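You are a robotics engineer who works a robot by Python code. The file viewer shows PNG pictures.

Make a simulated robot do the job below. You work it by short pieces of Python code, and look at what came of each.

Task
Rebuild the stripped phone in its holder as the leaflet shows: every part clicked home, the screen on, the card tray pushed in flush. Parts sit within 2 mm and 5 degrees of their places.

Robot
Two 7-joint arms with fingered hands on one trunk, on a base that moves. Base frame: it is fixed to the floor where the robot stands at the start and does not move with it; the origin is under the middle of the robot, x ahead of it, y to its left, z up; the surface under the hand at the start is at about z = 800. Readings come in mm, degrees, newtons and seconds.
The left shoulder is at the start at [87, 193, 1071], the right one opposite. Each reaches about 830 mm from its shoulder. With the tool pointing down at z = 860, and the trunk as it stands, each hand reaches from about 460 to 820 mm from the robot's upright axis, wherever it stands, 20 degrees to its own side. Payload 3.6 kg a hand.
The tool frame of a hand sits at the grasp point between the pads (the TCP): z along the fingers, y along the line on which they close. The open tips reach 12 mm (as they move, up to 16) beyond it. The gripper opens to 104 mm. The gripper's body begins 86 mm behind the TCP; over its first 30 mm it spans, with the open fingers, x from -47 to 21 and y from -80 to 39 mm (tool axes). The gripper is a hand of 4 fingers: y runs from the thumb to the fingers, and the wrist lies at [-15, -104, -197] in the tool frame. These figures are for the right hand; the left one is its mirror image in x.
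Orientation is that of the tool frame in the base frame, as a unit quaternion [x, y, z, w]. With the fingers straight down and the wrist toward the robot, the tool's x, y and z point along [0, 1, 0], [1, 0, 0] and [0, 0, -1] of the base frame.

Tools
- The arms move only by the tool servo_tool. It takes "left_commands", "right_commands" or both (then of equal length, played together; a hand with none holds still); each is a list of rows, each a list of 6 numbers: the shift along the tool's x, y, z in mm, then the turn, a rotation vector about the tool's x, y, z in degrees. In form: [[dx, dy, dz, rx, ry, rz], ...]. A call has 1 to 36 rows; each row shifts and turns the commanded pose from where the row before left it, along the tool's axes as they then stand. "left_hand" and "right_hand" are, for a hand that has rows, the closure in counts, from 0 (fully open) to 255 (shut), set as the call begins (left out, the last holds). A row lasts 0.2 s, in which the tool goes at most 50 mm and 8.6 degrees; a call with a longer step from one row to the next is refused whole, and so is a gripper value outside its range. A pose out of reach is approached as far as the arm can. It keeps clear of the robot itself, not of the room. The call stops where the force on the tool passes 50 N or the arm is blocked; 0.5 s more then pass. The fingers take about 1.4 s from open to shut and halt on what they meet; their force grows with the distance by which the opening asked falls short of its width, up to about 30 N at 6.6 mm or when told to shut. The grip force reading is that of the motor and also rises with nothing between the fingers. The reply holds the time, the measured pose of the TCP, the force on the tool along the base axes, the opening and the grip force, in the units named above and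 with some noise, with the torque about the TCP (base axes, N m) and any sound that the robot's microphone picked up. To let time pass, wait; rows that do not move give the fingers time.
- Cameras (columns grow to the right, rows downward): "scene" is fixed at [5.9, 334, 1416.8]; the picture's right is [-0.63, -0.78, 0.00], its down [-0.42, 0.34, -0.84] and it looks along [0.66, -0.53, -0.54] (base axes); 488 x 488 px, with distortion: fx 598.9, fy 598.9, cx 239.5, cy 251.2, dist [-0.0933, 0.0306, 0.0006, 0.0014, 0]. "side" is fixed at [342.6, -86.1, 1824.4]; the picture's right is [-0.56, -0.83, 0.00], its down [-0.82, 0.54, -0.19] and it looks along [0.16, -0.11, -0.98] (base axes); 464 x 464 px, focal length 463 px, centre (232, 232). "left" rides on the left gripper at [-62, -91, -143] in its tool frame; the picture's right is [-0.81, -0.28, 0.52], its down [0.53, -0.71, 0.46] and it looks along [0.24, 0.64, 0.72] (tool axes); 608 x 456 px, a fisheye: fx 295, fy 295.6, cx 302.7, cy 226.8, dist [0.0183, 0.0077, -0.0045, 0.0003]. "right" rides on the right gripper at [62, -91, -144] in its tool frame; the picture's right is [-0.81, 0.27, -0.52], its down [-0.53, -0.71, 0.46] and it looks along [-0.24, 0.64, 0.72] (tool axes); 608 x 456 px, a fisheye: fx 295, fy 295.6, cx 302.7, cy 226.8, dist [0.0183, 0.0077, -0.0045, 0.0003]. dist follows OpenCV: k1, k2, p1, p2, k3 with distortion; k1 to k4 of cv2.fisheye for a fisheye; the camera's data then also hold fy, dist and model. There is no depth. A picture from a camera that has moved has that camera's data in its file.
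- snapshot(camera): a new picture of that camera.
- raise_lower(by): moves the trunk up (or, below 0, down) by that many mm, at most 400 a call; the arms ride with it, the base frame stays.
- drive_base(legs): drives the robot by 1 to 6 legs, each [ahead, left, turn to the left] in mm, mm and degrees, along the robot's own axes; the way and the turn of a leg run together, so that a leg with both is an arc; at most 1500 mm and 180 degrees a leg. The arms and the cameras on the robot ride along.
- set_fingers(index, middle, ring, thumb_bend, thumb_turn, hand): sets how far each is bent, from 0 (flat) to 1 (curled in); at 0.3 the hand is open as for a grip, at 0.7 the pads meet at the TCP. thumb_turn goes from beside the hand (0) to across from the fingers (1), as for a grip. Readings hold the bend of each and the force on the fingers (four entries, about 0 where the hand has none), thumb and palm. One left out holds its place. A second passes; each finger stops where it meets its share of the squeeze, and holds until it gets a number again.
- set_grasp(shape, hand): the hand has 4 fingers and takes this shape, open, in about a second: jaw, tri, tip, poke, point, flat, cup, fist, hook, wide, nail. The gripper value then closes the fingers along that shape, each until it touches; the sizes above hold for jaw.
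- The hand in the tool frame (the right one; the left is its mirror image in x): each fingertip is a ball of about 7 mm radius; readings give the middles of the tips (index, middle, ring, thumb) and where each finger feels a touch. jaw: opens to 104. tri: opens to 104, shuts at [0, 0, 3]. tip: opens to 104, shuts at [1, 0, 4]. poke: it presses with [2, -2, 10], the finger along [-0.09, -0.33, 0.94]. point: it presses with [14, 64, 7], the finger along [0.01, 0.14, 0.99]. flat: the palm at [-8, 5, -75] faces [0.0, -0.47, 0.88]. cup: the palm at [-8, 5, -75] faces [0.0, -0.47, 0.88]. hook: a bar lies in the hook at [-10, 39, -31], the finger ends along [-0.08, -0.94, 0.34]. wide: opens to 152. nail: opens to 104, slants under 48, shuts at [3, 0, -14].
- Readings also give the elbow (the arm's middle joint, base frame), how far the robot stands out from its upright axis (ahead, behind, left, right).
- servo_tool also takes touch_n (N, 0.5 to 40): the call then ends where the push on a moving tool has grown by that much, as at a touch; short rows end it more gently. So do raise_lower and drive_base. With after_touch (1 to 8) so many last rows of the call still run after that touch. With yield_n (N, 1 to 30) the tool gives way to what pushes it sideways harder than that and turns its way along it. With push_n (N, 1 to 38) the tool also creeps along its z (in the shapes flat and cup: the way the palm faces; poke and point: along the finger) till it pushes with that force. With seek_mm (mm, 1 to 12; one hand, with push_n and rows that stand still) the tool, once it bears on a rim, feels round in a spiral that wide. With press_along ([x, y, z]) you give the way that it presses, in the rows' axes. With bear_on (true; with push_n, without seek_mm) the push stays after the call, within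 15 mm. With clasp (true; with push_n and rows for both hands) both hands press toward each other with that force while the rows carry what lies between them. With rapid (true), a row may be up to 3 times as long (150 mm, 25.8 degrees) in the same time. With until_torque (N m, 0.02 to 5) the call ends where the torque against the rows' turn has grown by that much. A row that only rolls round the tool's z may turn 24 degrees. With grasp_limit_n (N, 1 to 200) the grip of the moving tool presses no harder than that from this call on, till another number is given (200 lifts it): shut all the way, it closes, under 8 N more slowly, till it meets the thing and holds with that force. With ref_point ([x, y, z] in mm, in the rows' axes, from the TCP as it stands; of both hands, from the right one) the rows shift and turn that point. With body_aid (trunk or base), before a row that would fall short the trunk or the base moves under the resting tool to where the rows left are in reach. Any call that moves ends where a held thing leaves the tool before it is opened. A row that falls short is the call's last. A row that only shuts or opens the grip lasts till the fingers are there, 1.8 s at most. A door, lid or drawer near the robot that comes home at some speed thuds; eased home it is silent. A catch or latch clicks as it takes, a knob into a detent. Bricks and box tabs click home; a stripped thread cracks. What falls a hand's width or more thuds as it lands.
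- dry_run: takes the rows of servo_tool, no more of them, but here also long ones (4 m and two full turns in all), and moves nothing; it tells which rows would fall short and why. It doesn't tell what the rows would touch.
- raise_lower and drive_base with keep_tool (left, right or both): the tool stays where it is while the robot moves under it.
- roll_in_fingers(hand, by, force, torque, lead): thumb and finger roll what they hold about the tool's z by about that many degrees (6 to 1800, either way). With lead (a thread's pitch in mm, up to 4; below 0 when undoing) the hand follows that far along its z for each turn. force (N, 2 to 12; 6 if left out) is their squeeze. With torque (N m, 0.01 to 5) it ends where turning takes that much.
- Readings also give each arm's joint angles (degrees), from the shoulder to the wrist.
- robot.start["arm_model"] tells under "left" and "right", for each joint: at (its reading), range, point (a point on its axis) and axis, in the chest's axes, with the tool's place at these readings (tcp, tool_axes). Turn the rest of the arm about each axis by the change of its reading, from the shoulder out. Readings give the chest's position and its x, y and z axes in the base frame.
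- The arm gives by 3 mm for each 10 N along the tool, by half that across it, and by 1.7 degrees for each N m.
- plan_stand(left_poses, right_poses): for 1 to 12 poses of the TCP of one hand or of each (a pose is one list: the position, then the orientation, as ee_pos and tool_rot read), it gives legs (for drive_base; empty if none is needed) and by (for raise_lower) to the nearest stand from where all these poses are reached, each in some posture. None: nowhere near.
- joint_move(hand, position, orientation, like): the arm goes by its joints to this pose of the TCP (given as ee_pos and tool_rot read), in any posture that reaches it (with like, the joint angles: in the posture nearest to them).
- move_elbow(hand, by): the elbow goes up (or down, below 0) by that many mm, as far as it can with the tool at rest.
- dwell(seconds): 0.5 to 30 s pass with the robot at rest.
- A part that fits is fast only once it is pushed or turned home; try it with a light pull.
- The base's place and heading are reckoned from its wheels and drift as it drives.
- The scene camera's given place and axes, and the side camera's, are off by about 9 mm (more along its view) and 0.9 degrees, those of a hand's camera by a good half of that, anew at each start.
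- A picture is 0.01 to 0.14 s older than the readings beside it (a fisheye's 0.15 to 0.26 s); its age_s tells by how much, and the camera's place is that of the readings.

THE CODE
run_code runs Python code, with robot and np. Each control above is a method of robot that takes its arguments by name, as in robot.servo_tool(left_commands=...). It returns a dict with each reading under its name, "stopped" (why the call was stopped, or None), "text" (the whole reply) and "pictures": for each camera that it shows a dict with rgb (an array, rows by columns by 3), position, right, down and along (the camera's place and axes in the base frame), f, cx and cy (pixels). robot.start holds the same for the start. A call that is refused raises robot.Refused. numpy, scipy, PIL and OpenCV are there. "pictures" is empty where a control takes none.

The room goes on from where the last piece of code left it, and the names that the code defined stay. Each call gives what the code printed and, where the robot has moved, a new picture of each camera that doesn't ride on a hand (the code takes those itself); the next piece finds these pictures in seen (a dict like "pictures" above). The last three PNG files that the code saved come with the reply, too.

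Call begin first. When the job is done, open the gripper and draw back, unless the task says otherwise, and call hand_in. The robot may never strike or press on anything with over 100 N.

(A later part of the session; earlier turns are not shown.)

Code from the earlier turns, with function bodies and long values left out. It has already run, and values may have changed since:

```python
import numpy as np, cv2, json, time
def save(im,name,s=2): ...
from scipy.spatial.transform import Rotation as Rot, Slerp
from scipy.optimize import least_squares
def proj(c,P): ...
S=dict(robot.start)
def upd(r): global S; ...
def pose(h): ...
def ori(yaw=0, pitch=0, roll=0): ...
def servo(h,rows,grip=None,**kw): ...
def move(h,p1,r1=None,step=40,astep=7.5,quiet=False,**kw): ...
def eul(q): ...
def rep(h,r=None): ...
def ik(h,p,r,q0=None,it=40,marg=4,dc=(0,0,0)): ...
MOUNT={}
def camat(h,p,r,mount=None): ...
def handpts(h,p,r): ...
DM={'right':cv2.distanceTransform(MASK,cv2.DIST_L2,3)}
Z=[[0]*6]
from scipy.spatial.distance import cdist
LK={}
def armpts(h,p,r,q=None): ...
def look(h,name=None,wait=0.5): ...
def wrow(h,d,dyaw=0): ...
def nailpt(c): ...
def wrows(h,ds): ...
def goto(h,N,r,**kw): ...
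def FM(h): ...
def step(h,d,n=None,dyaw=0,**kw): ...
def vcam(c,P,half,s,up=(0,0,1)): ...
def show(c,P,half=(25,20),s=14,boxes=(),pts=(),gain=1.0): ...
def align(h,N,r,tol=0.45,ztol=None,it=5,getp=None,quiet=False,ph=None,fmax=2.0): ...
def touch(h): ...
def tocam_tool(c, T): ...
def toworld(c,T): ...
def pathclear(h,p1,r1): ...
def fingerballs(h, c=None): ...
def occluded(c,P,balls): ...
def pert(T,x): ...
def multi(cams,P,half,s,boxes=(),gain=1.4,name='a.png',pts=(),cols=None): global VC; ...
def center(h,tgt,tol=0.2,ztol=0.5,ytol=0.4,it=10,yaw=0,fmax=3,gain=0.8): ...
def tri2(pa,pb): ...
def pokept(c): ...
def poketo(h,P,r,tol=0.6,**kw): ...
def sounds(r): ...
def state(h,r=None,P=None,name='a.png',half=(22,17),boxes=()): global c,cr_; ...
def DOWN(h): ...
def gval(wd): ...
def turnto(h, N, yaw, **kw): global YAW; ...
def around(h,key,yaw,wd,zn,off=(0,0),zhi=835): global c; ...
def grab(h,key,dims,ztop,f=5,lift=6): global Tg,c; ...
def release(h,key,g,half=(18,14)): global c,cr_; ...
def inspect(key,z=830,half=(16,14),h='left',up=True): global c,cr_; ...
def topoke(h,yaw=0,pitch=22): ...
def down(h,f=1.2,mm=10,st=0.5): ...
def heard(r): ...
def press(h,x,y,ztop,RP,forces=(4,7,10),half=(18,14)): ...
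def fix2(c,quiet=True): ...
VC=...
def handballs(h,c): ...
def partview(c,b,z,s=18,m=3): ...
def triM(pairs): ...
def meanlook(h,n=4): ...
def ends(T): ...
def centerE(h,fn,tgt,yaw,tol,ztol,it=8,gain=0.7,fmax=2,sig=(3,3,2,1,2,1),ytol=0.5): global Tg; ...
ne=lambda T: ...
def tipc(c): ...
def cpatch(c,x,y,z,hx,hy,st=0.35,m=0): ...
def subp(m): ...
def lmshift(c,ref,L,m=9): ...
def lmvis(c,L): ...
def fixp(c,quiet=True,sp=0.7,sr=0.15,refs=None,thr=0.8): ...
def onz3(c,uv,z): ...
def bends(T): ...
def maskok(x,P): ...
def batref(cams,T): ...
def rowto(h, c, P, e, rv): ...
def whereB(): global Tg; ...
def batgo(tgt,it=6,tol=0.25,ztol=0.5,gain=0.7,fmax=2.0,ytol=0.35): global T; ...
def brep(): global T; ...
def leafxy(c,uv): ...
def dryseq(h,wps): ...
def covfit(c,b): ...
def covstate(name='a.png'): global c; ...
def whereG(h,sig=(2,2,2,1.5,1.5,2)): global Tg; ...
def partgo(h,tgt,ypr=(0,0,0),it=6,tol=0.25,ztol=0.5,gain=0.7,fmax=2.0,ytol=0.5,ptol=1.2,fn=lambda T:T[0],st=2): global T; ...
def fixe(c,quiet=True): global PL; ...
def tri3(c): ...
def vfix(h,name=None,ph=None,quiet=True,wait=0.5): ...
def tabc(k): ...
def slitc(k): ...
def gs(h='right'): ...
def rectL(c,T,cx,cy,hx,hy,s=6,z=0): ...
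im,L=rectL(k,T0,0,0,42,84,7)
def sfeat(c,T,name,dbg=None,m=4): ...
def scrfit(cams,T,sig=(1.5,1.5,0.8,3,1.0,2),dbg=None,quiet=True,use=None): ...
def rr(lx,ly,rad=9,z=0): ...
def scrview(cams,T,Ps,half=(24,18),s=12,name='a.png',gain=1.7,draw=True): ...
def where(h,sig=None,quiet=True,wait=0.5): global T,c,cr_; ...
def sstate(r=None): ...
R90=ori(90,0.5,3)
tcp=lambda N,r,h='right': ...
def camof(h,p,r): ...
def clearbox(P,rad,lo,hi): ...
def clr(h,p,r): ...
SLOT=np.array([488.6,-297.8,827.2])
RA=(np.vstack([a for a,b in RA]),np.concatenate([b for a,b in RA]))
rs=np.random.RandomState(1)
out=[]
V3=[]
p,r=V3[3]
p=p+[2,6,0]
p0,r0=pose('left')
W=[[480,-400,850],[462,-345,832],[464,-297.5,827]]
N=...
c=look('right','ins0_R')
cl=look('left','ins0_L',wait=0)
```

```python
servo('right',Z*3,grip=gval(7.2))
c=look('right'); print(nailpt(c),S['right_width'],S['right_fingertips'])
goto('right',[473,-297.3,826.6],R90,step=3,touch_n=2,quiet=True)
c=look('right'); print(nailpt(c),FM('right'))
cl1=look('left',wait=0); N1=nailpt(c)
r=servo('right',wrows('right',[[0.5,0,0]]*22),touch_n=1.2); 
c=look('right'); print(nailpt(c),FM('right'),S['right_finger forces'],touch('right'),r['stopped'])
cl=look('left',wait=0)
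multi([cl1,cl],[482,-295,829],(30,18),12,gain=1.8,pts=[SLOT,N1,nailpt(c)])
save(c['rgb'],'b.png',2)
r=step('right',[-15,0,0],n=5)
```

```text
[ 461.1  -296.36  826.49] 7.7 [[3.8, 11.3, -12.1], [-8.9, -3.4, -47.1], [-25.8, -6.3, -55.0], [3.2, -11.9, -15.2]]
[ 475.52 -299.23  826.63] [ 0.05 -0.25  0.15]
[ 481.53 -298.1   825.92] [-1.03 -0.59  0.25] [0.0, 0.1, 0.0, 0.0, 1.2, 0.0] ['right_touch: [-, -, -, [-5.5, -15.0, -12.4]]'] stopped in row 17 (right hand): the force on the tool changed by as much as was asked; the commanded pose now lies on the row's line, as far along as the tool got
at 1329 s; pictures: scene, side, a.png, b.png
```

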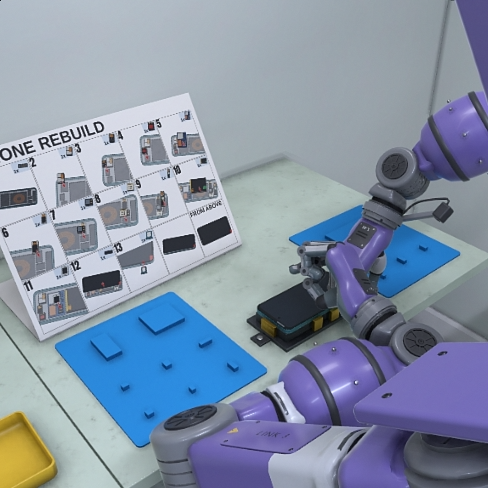

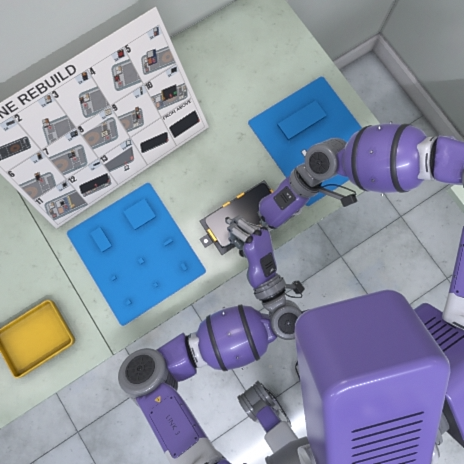

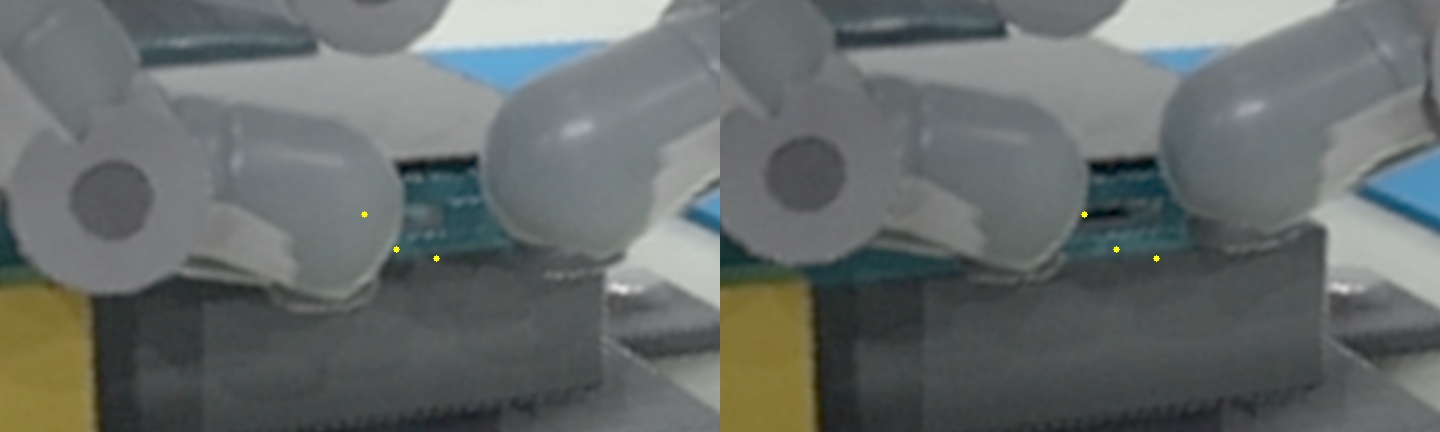

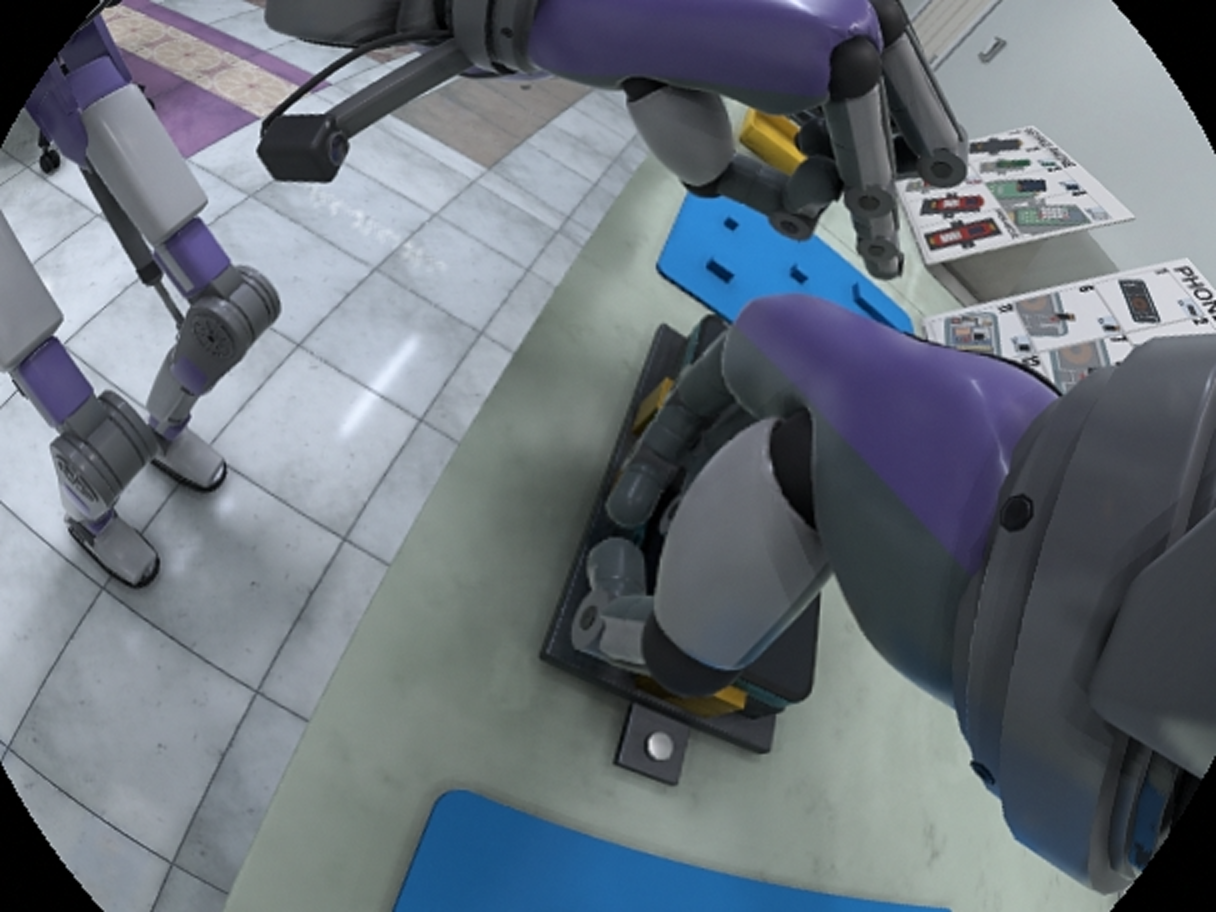

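```python
goto('right',[464,-345,835],R90,quiet=True); goto('right',[480,-400,850],R90,quiet=True); goto('right',[570,-448,835],R90,quiet=True)
servo('right',Z*3,grip=gval(13.5))
# tray model: origin at tip centre, top face
def trayE():
    w=6.1; E=[]
    body=[(-17.3,w),(-1.2,w),(0,w-1.2),(0,-w+1.2),(-1.2,-w),(-17.3,-w)]
    for z in(0,-1.15): E+=[((*body[i],z),(*body[i+1],z),'b') for i in range(5)]
    card=[(-1.75,4.4),(-1.75,-4.4),(-13.95,-4.4),(-13.95,4.4)]
    E+=[((*card[i],0.03),(*card[(i+1)%4],0.03),'c') for i in range(4)]
    lip=[(-17.3,7.45),(-17.3,-7.45),(-18.7,-7.45),(-18.7,7.45)]
    for z in(0.5,-1.7): E+=[((*lip[i],z),(*lip[(i+1)%4],z),'l') for i in range(4)]
    E+=[((*q,0.5),(*q,-1.7),'l') for q in lip]
    return [(np.array(a,float),np.array(b,float),k) for a,b,k in E]
TE=trayE()
def slotE():
    Q=[(0,7.95,1.4),(0,-7.95,1.4),(0,-7.95,-1.4),(0,7.95,-1.4)]
    return [(SLOT+Q[i],SLOT+Q[(i+1)%4]) for i in range(4)]
def trayview(cams,T,P=None,half=(16,12),s=20,gain=1.6,name='a.png',slot=False,both=True,ret=False):
    global VC
    P=T[0]+T[1].apply([-9,0,0]) if P is None else np.array(P,float)
    A=[];B=[]
    VC=[(vcam(x,P,half,s),int(2*half[0]*s)*i) for i,x in enumerate(cams)]
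    for k in cams:
        im=show(k,P,half,s,gain=gain); A.append(im.copy()); v=vcam(k,P,half,s)
        L=[(T[0]+T[1].apply(a),T[0]+T[1].apply(b),{'b':(255,255,0),'c':(255,0,0),'l':(255,160,0)}[kk]) for a,b,kk in TE]+([(a,b,(255,0,255)) for a,b in slotE()] if slot else [])
        for a,b,col in L:
            u=proj(v,np.array([a,b])); cv2.line(im,tuple((u[0]*16).astype(int)),tuple((u[1]*16).astype(int)),col,1,cv2.LINE_AA,4)
        B.append(im)
    im=np.vstack([np.hstack(A),np.hstack(B)]) if both else np.hstack(B)
    if ret: return im
    save(im,name,1)
def cardfit(cams,T,sig=(2,2,1,2,2,4),balls=None,rngs=(3,1.5,1.2),quiet=False,thr=18):
    T0_=T; Tn=T; x=np.full(6,1e-4); sig=np.array(sig,float)
    for rg in rngs:
        obs=[]
        for k in cams:
            ch=k['rgb'].astype(np.float32)[...,0]
            cen=proj(k,Tn[0]+Tn[1].apply([-7.85,0,0]))
            for a,b,kk in TE:
                if kk!='c': continue
                ss=np.linspace(0.1,0.9,12); L=a+ss[:,None]*(b-a); Wd=Tn[0]+Tn[1].apply(L)
                if balls is not None:
                    m=~occluded(k,Wd,balls); L=L[m]; Wd=Wd[m]
                if len(L)==0: continue
                e=proj(k,Tn[0]+Tn[1].apply(np.array([a,b]))); d=e[1]-e[0]; n=np.array([d[1],-d[0]])/np.linalg.norm(d)
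                if n@(cen-e.mean(0))<0: n=-n
                p0=proj(k,Wd).reshape(-1,2); ts=np.arange(-rg,rg+.01,0.05); Q=p0[:,None]+n*ts[None,:,None]
                f=lambda Q:cv2.remap(ch,Q[...,0].astype(np.float32),Q[...,1].astype(np.float32),cv2.INTER_CUBIC)
                g=f(Q+n*0.7)-f(Q-n*0.7); j=g.argmax(1); ok=(g.max(1)>thr)&(j>0)&(j<len(ts)-1)
                if ok.any(): obs.append((k,L[ok],n,(p0+n*ts[j][:,None])[ok]))
        def res(x):
            Tn=pert(T0_,x); return np.r_[np.concatenate([(proj(k,Tn[0]+Tn[1].apply(L)).reshape(-1,2)-q)@n for k,L,n,q in obs])/0.5,x/sig]
        s=least_squares(res,x,loss='soft_l1'); x=s.x; Tn=pert(T0_,x)
    if not quiet: print('card',Tn[0],'ypr',Tn[1].as_euler('ZYX',degrees=True),'n',[(k['cam'][0],len(L)) for k,L,n,q in obs],'med px',np.median(np.abs(s.fun[:-6])*0.5).round(2))
    return Tn
Tt=(np.array([584.1,-447.7,804.5]),Rot.from_euler('ZYX',[1,1.7,0],degrees=True))
Ta=cardfit([LK['tray_top']],Tt,sig=(2,2,.02,.02,.02,4)); Tb=cardfit([LK['tray_side']],Tt,sig=(2,2,.02,.02,.02,4),rngs=(4,3,1.5,1.2))
c=vfix('right','tray_h1',ph=False,quiet=False); Tc=cardfit([c],Tt,sig=(2,2,.02,.02,.02,4))
save(np.hstack([trayview([k],T_,half=(13,12),s=18,ret=True) for k,T_ in((LK['tray_top'],Ta),(LK['tray_side'],Tb),(c,Tc))]),'a.png',1)
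print(nailpt(c),S['right_fingertips'],S['right_joint angles'])
```

```text
card [ 584.17 -447.72  804.5 ] ypr [ 0.78  1.7  -0.  ] n [('r', 12), ('r', 12), ('r', 12), ('r', 12)] med px 0.41
card [ 584.52 -448.58  804.5 ] ypr [ 1.55  1.7  -0.  ] n [('r', 12), ('r', 12), ('r', 12), ('r', 12)] med px 0.19
fixg failed 2
card [ 585.18 -448.23  804.5 ] ypr [ 0.41  1.7  -0.  ] n [('r', 8), ('r', 12), ('r', 6)] med px 0.11
[ 569.85 -446.14  834.69] [[2.8, 14.0, -12.8], [-8.9, -3.4, -47.1], [-25.8, -6.3, -55.0], [3.4, -15.0, -15.0]] [-37.5, 139.5, 33.1, 55.3, -10.9, 73.5, 75.4]
at 1333 s; pictures: scene, side, a.png
```

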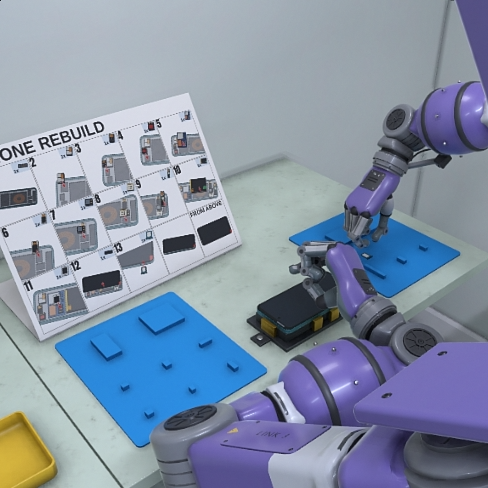

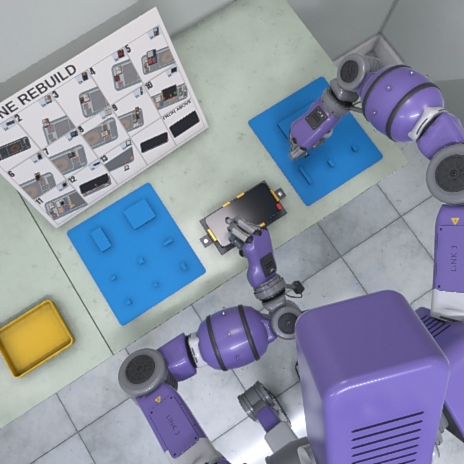

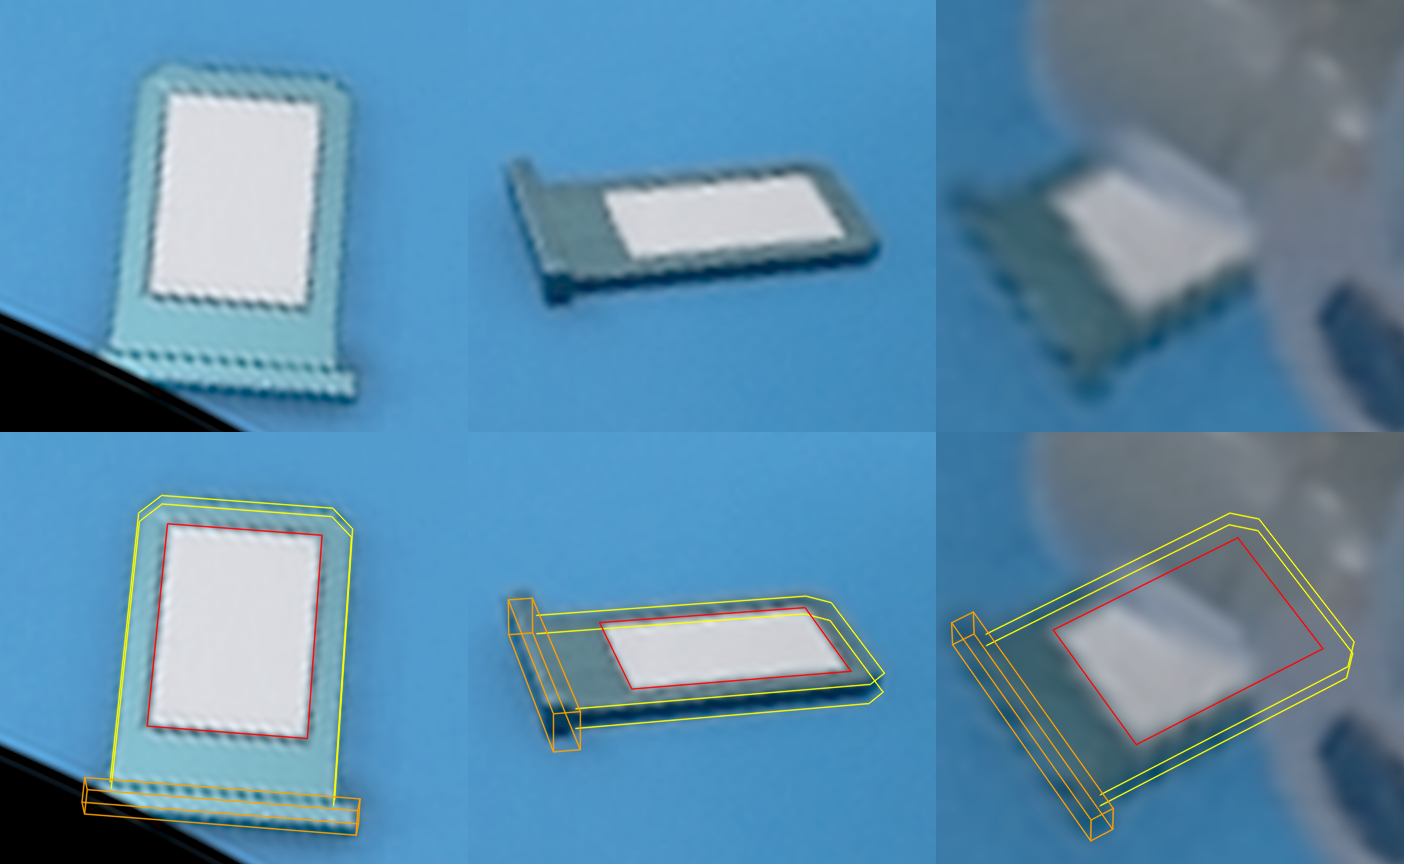

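```python
R90=ori(90.7,0.5,3)
def trayrel(wait=0.5,quiet=True):
    global c,Tt
    c=look('right',wait=wait)
    Tt=cardfit([c],Tt,sig=(1.5,1.5,.02,.02,.02,0.5),balls=fingerballs('right',c),quiet=quiet)
    t=np.array(S['right_fingertips']); N=c['tp']+c['tr'].apply([(t[0,0]+t[3,0])/2*0.5+1.5,(t[0,1]+t[3,1])/2,-6.3])
    return N,Tt[1].inv().apply(N-Tt[0])
Tt=(np.array([584.7,-448.1,804.5]),Rot.from_euler('ZYX',[0.8,1.7,0],degrees=True))
goto('right',[571,-448.2,812],R90,step=8,quiet=True)
for zt in(809,806,806,806):
    N,L=trayrel(quiet=False); e=Tt[0]+Tt[1].apply([-13.6,0,0])-N; e[2]=zt-N[2]; print(N,L,e,eul(c['tr']))
    if zt==806 and np.abs(e).max()<0.45: break
    servo('right',wrows('right',[e*0.45]*2))
N,L=trayrel(quiet=False); print(N,L,eul(c['tr']),S['right_fingertips'],S['right_width'])
trayview([c],Tt,half=(22,16),s=22)
```

```text
Traceback (most recent call last):
  File "code240", line 11, in <module>
    N,L=trayrel(quiet=False); e=Tt[0]+Tt[1].apply([-13.6,0,0])-N; e[2]=zt-N[2]; print(N,L,e,eul(c['tr']))
        ~~~~~~~^^^^^^^^^^^^^
  File "code240", line 5, in trayrel
    Tt=cardfit([c],Tt,sig=(1.5,1.5,.02,.02,.02,0.5),balls=fingerballs('right',c),quiet=quiet)
  File "code239", line 53, in cardfit
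    s=least_squares(res,x,loss='soft_l1'); x=s.x; Tn=pert(T0_,x)
  File "code239", line 52, in res
    Tn=pert(T0_,x); return np.r_[np.concatenate([(proj(k,Tn[0]+Tn[1].apply(L)).reshape(-1,2)-q)@n for k,L,n,q in obs])/0.5,x/sig]
                                 ~~~~~~~~~~~~~~^^^^^^^^^^^^^^^^^^^^^^^^^^^^^^^^^^^^^^^^^^^^^^^^^^^^^^^^^^^^^^^^^^^^^^^
ValueError: need at least one array to concatenate
at 1335 s; pictures: scene, side
```

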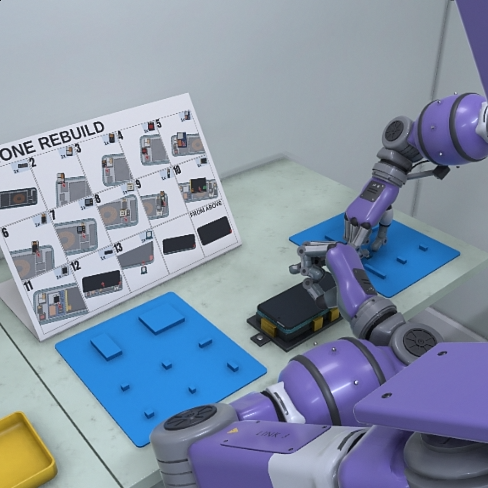

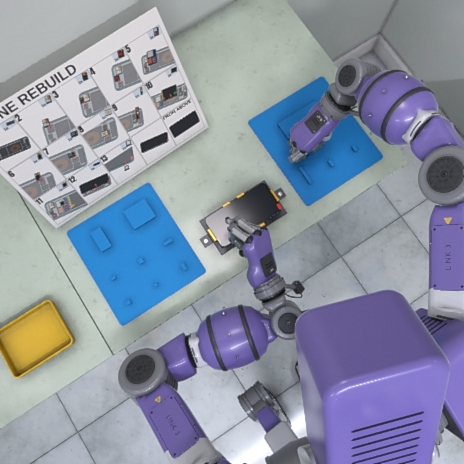

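```python
print(nailpt(c)); trayview([c],Tt,half=(26,20),s=16)
```

```text
[ 570.41 -448.76  811.43]
at 1335 s; pictures: a.png
```

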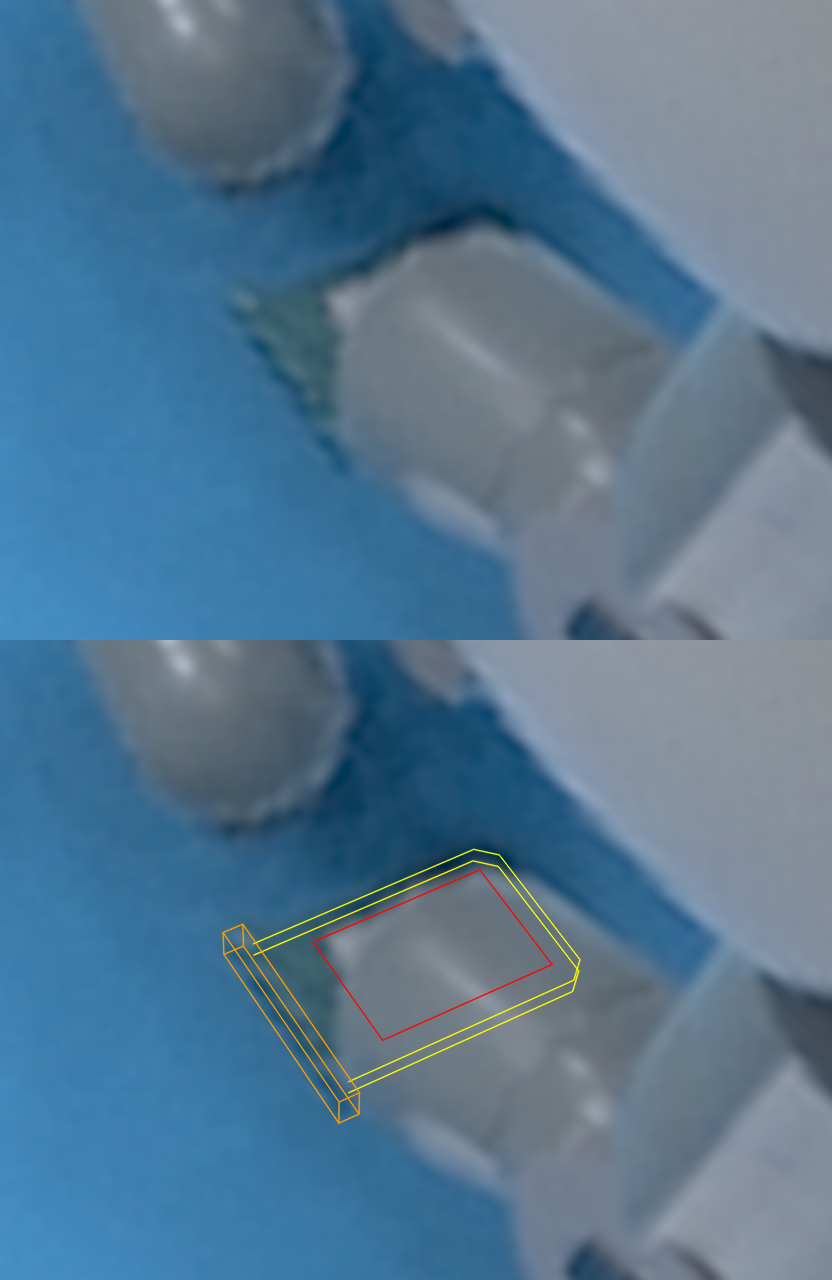

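```python
Tt=(np.array([585.0,-448.1,804.5]),Tt[1])
def ncen(c):
    t=np.array(S['right_fingertips']); return c['tp']+c['tr'].apply([(t[0,0]+t[3,0])/2*0.5+1.5,(t[0,1]+t[3,1])/2,-6.3])
tg=Tt[0]+Tt[1].apply([-13.6,0,0]); tg[2]=805.5
c=align('right',tg,R90,tol=0.45,ztol=0.6,it=6,getp=ncen,ph=False)
print(ncen(c),Tt[1].inv().apply(ncen(c)-Tt[0]),S['right_fingertips'],S['right_width'])
trayview([c],Tt,half=(22,16),s=20)
```

```text
fixg failed 1
fixg failed 1
fixg failed 1
fixg failed 1
fixg failed 1
fixg failed 1
fixg failed 1
align right 6 at [ 571.52 -448.    805.54] err [-0.11 -0.29 -0.04] ypr [90.47  0.47  3.  ] F [-0.08  0.19 -0.1 ]
[ 571.52 -448.    805.54] [-13.51   0.28   0.64] [[2.8, 14.0, -12.8], [-8.9, -3.4, -47.1], [-25.8, -6.3, -55.0], [3.4, -15.0, -15.0]] 13.5
at 1342 s; pictures: scene, side, a.png
```

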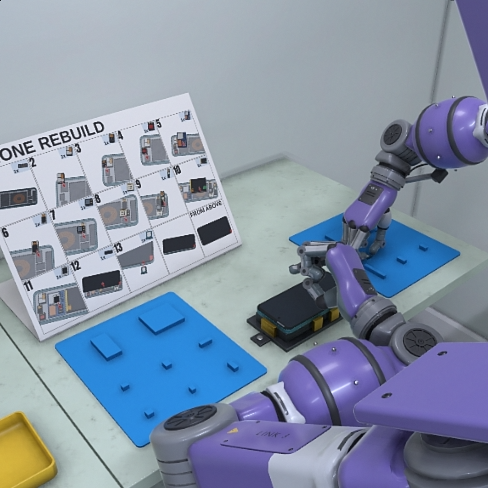

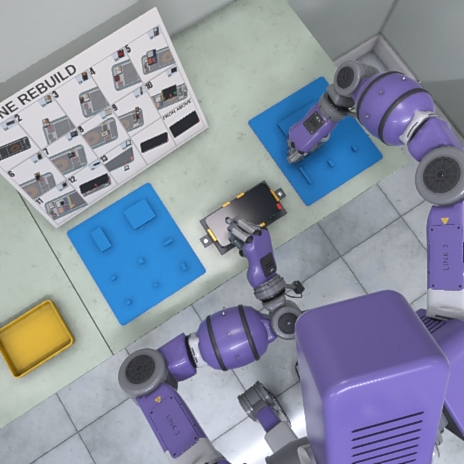

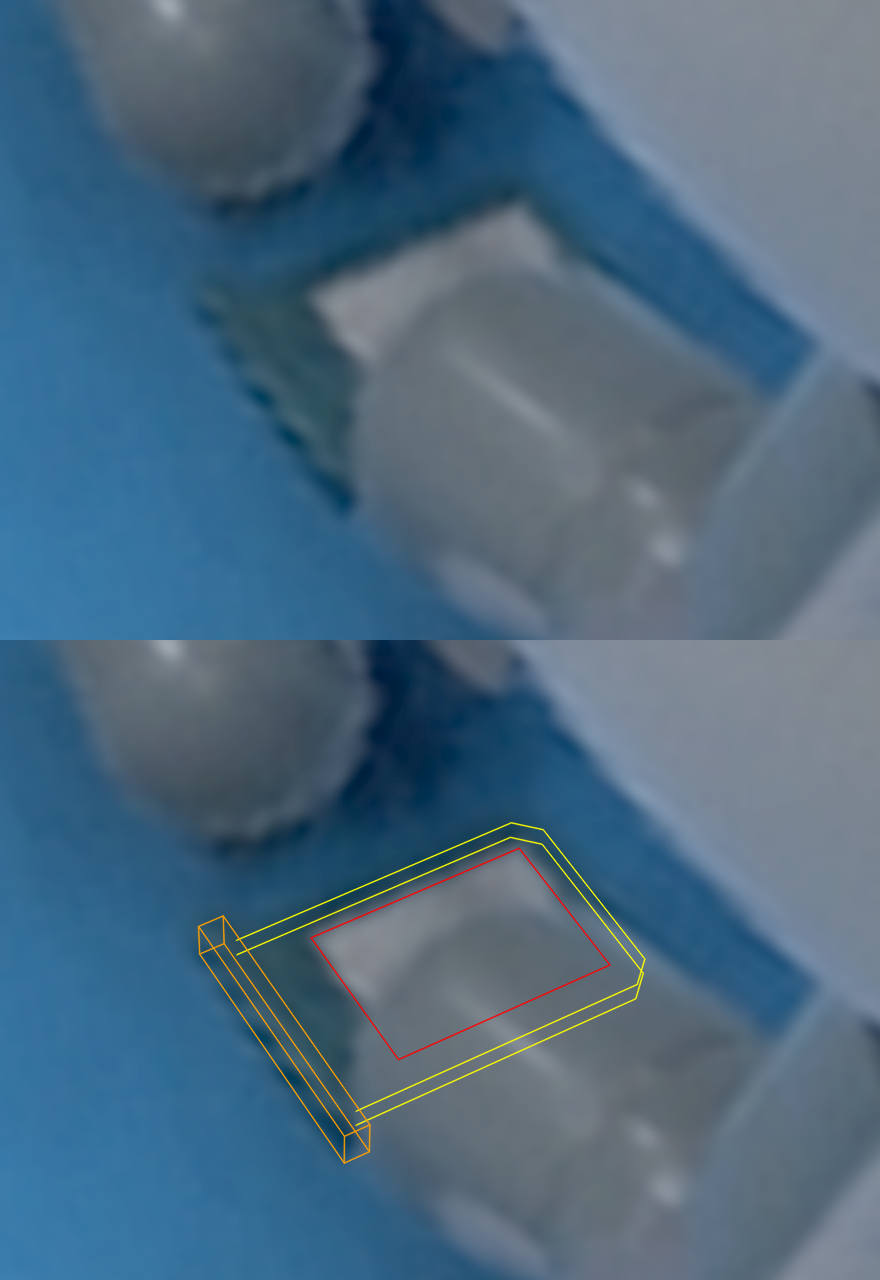

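```python
for i in range(10):
    N=ncen(c); e=tg-N; ff=S['right_finger forces']
    e[:2]=np.where(np.abs(e[:2])>0.4,e[:2]*0.6,0) if max(ff)<0.5 else 0
    servo('right',[wrow('right',[e[0],e[1],-0.5])]); c=look('right'); ff=S['right_finger forces']
    print(i,ncen(c),ff,FM('right'),touch('right'))
    if (ff[0]>1.5 and ff[4]>1.5) or FM('right')[2]>7: break
trayview([c],Tt,half=(22,16),s=20)
```

```text
0 [ 571.43 -448.    805.49] [0.1, 0.0, 0.0, 0.0, 0.0, 0.0] [0.22 0.2  0.13] []
1 [ 572.74 -447.35  803.1 ] [0.1, 0.0, 0.1, 0.0, 0.0, 0.1] [ 0.11 -0.11 -0.1 ] []
2 [ 571.89 -447.82  804.21] [0.1, 0.1, 0.0, 0.0, 0.1, 0.1] [-0.23  0.11 -0.19] []
3 [ 571.87 -447.82  804.15] [0.0, 0.0, 0.0, 0.0, 0.1, 0.0] [-0.24 -0.12 -0.43] []
4 [ 572.3  -449.18  803.75] [0.0, 0.0, 0.0, 0.0, 0.0, 0.1] [-0.06  0.05 -0.16] []
5 [ 570.46 -447.64  801.77] [0.5, 0.1, 0.0, 0.0, 0.9, 0.1] [ 1.   -0.26  1.33] ['right_touch: [[2.8, 13.7, -7.1], -, -, [0.2, -11.0, -7.1]]']
6 [ 570.43 -447.61  801.96] [1.0, 0.1, 0.1, 0.0, 1.1, 0.1] [ 0.41 -0.34  2.02] ['right_touch: [[4.6, 12.8, -6.3], -, -, [-1.8, -10.0, -7.2]]']
7 [ 570.61 -447.68  802.36] [2.5, 0.0, 0.0, 0.0, 0.8, 0.1] [-1.1   1.05  3.22] ['right_touch: [[5.3, 11.2, -5.1], -, -, [-1.0, -10.4, -7.7]]']
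8 [ 571.23 -447.47  801.64] [2.2, 0.0, 0.0, 0.0, 2.0, 0.0] [-1.43 -0.91  4.2 ] ['right_touch: [[5.2, 15.1, -7.0], -, -, [0.1, -13.7, -8.0]]']
at 1350 s; pictures: scene, side, a.png
```

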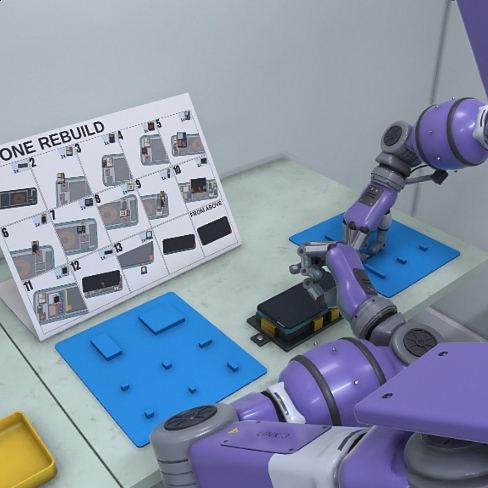

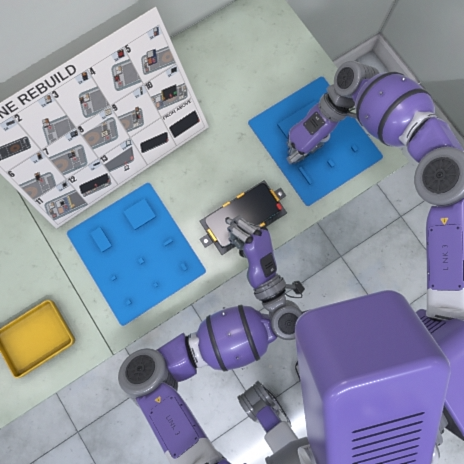

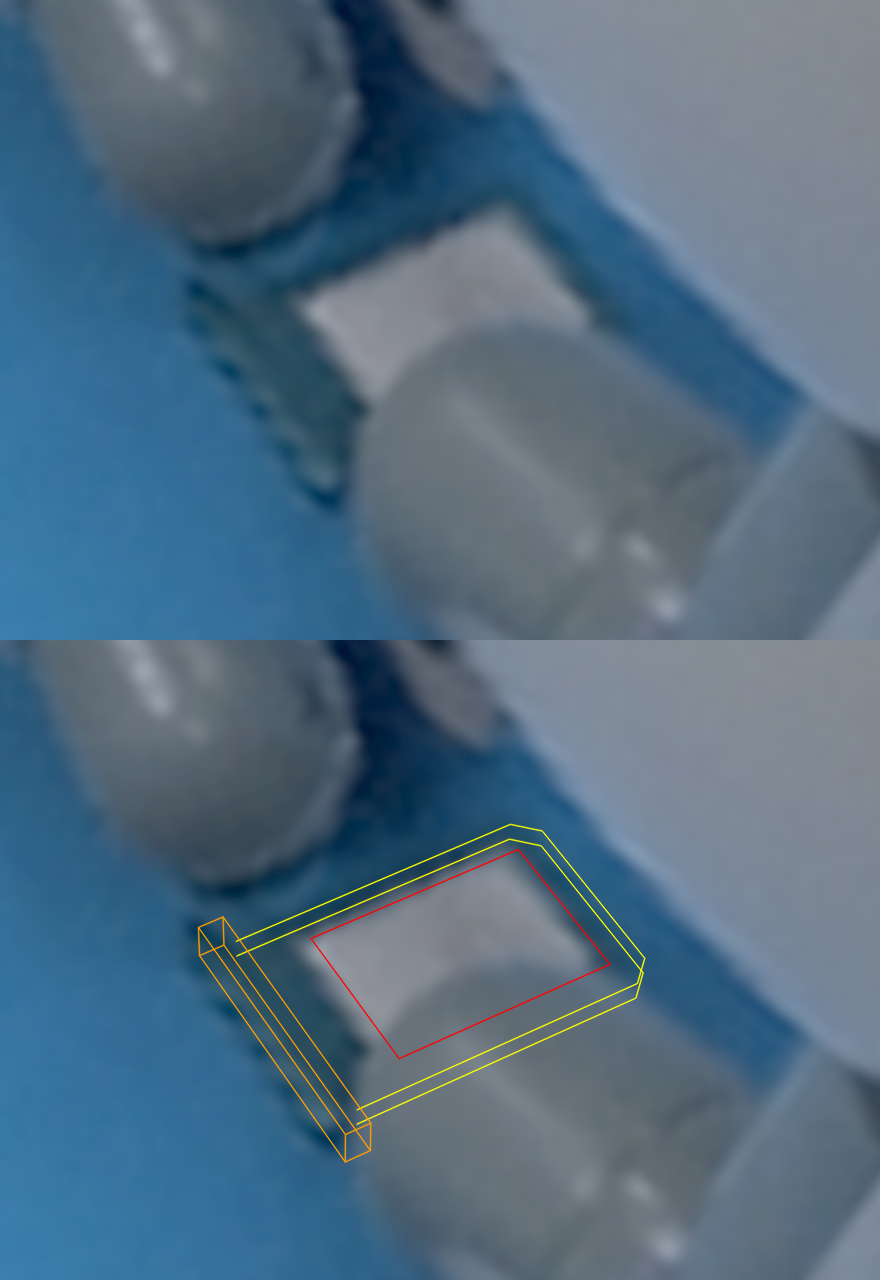

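```python
r=servo('right',Z*3,grip=255,grasp_limit_n=7); rep('right',r)
c=look('right','tray_g1'); print(S['right_fingertips'],S['right_finger forces'],touch('right'),FM('right'))
try: Tt=cardfit([c],Tt,sig=(2,2,.02,.02,.02,5),balls=fingerballs('right',c)-[0,0,0,1.0],thr=12)
except Exception as e: print(e)
trayview([c],Tt,half=(22,16),s=20,gain=2)
```

```text
right t 1351.3 p [ 574.7 -447.4  795.2] ypr [90.4  0.6  2.7] F [0.5, 1.9, 2.9] w 9.7 g 7.1 stop None ["right joints allow a turn about the tool's z of: [80.0, -20.0]"]
[[4.2, 10.8, -13.8], [-8.1, -3.8, -55.5], [-25.6, -6.7, -64.0], [3.6, -13.2, -14.7]] [8.1, 0.1, 0.0, 0.0, 5.3, 0.0] ['right_touch: [[6.1, 10.0, -6.7], -, -, [7.3, -7.7, -8.1]]'] [0.44 1.71 3.34]
card [ 585.58 -448.    804.5 ] ypr [ 1.54  1.7  -0.  ] n [('r', 12), ('r', 4), ('r', 12)] med px 0.26
at 1352 s; pictures: scene, side, a.png
```

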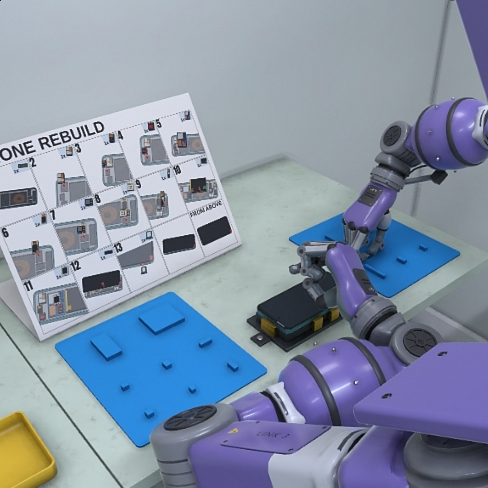

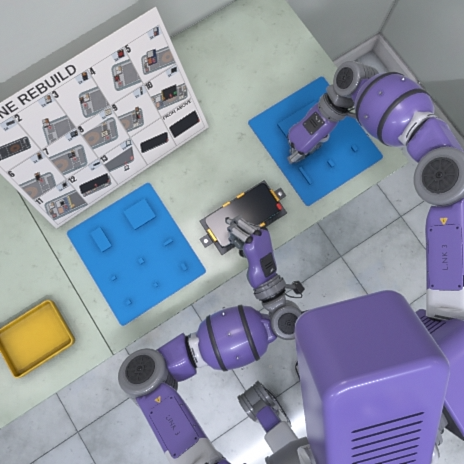

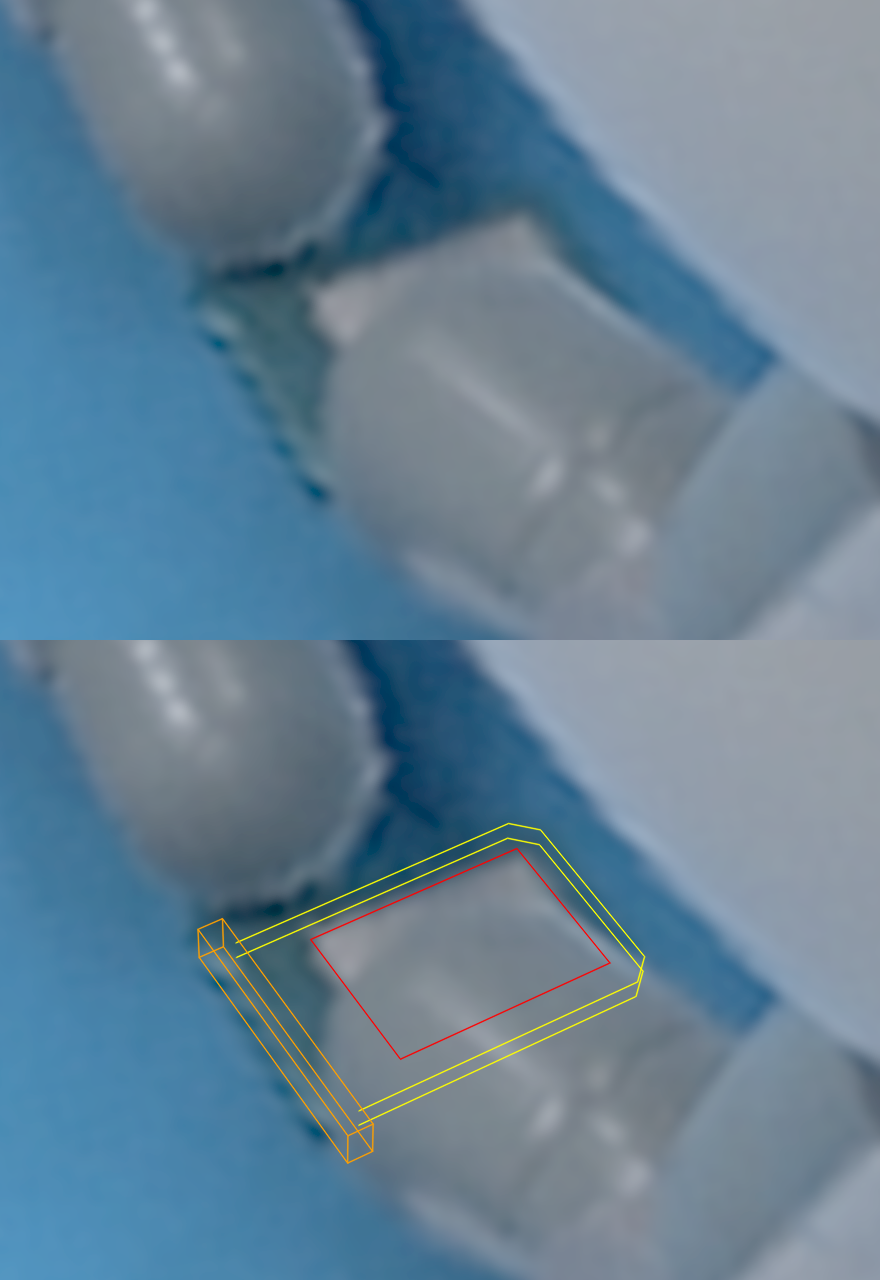

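```python
Tg=tocam_tool(c,Tt); print(Tg[0])
r=servo('right',[wrow('right',[0,0,8])]); rep('right',r)
c=look('right','tray_g2'); print(S['right_fingertips'],S['right_finger forces'],touch('right'),FM('right'))
T=toworld(c,Tg)
cl=look('left',wait=0)
trayview([c,cl],T,half=(22,16),s=16,gain=2)
```

```text
[-10.58  -1.17  -9.  ]
right t 1352.4 p [ 574.5 -445.9  802.1] ypr [90.4  0.5  3.1] F [0.0, 0.0, 0.0] w 8.9 g 7.0 stop None ["right joints allow a turn about the tool's z of: [70.0, -20.0]"]
[[4.2, 10.8, -13.8], [-8.6, -1.7, -58.9], [-25.7, -4.3, -65.8], [2.4, -12.7, -15.6]] [5.1, 0.0, 0.0, 0.0, 4.9, 0.0] ['right_touch: [[7.2, 6.7, -7.2], -, -, [8.4, -7.7, -8.1]]'] [-0.28  0.41 -0.34]
at 1353 s; pictures: scene, side, a.png
```

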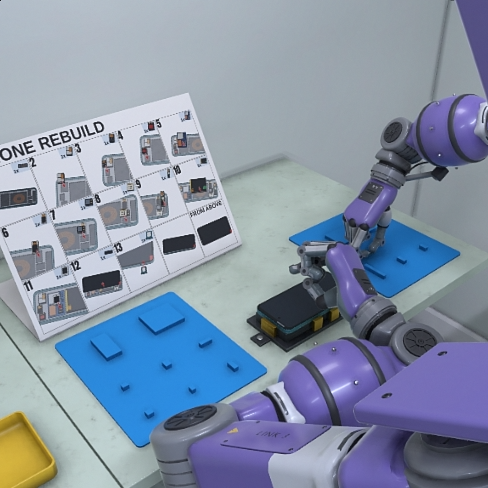

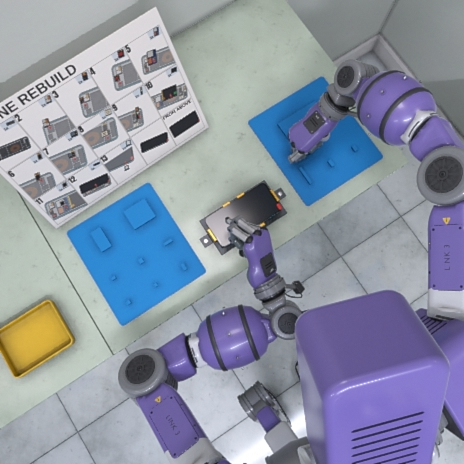

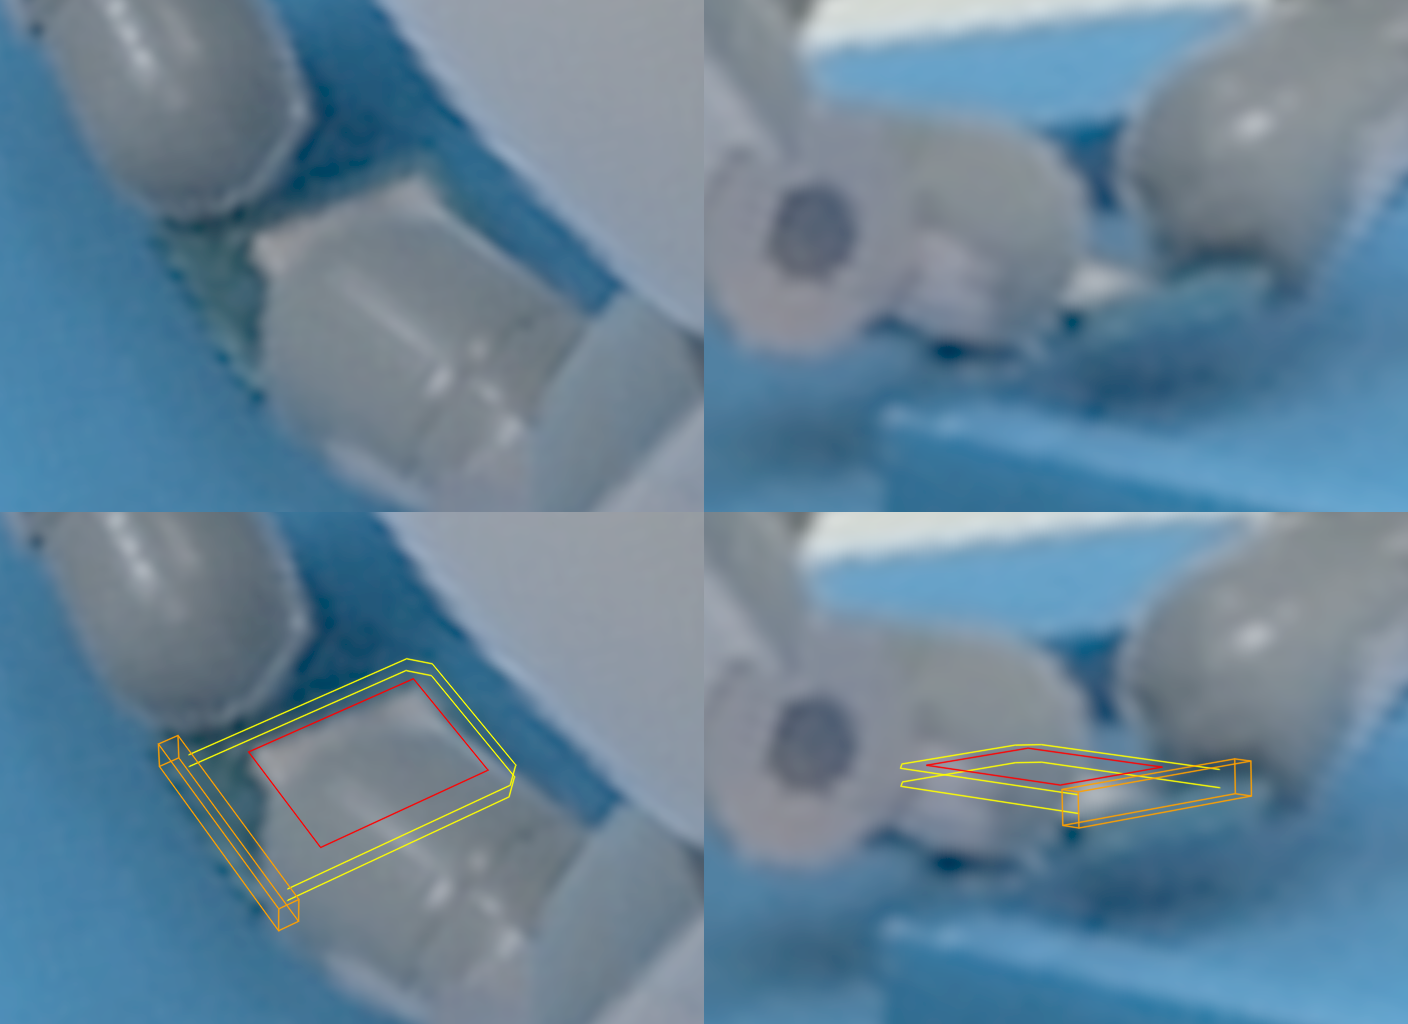

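```python
r=servo('right',wrows('right',[[0,0,-0.5]]*20),touch_n=1.0); rep('right',r)
r=servo('right',Z*3,grip=gval(15)); print(S['right_width'],S['right_finger forces'])
r=step('right',[0,0,4],n=2)
c=look('right'); 
try: Tt=cardfit([c],Tt,sig=(2,2,.02,.02,.02,5),balls=fingerballs('right',c)-[0,0,0,1.0],thr=12,rngs=(4,2,1.2))
except Exception as e: print(e)
print(ncen(c),Tt[1].inv().apply(ncen(c)-Tt[0]))
trayview([c],Tt,half=(22,16),s=20,gain=2)
```

```text
right t 1356.2 p [ 573.1 -446.8  796.2] ypr [90.6  0.6  3. ] F [0.6, -0.9, 0.5] w 8.3 g 5.0 stop stopped in row 14 (right hand): the force on the tool changed by as much as was asked; the commanded pose now lies on the row's line, as far along as the tool got ["right joints allow a turn about the tool's z of: [80.0, -20.0]", "stopped in row 14 (right hand): the force on the tool changed by as much as was asked; the commanded pose now lies on the row's line, as far along as the tool got"]
15.3 [0.5, 0.1, 0.0, 0.1, 0.0, 0.1]
card [ 585.6  -448.68  804.5 ] ypr [ 2.54  1.7  -0.  ] n [('r', 2)] med px 0.05
[ 570.67 -446.28  805.97] [-14.84   3.07   1.03]
at 1359 s; pictures: scene, side, a.png
```

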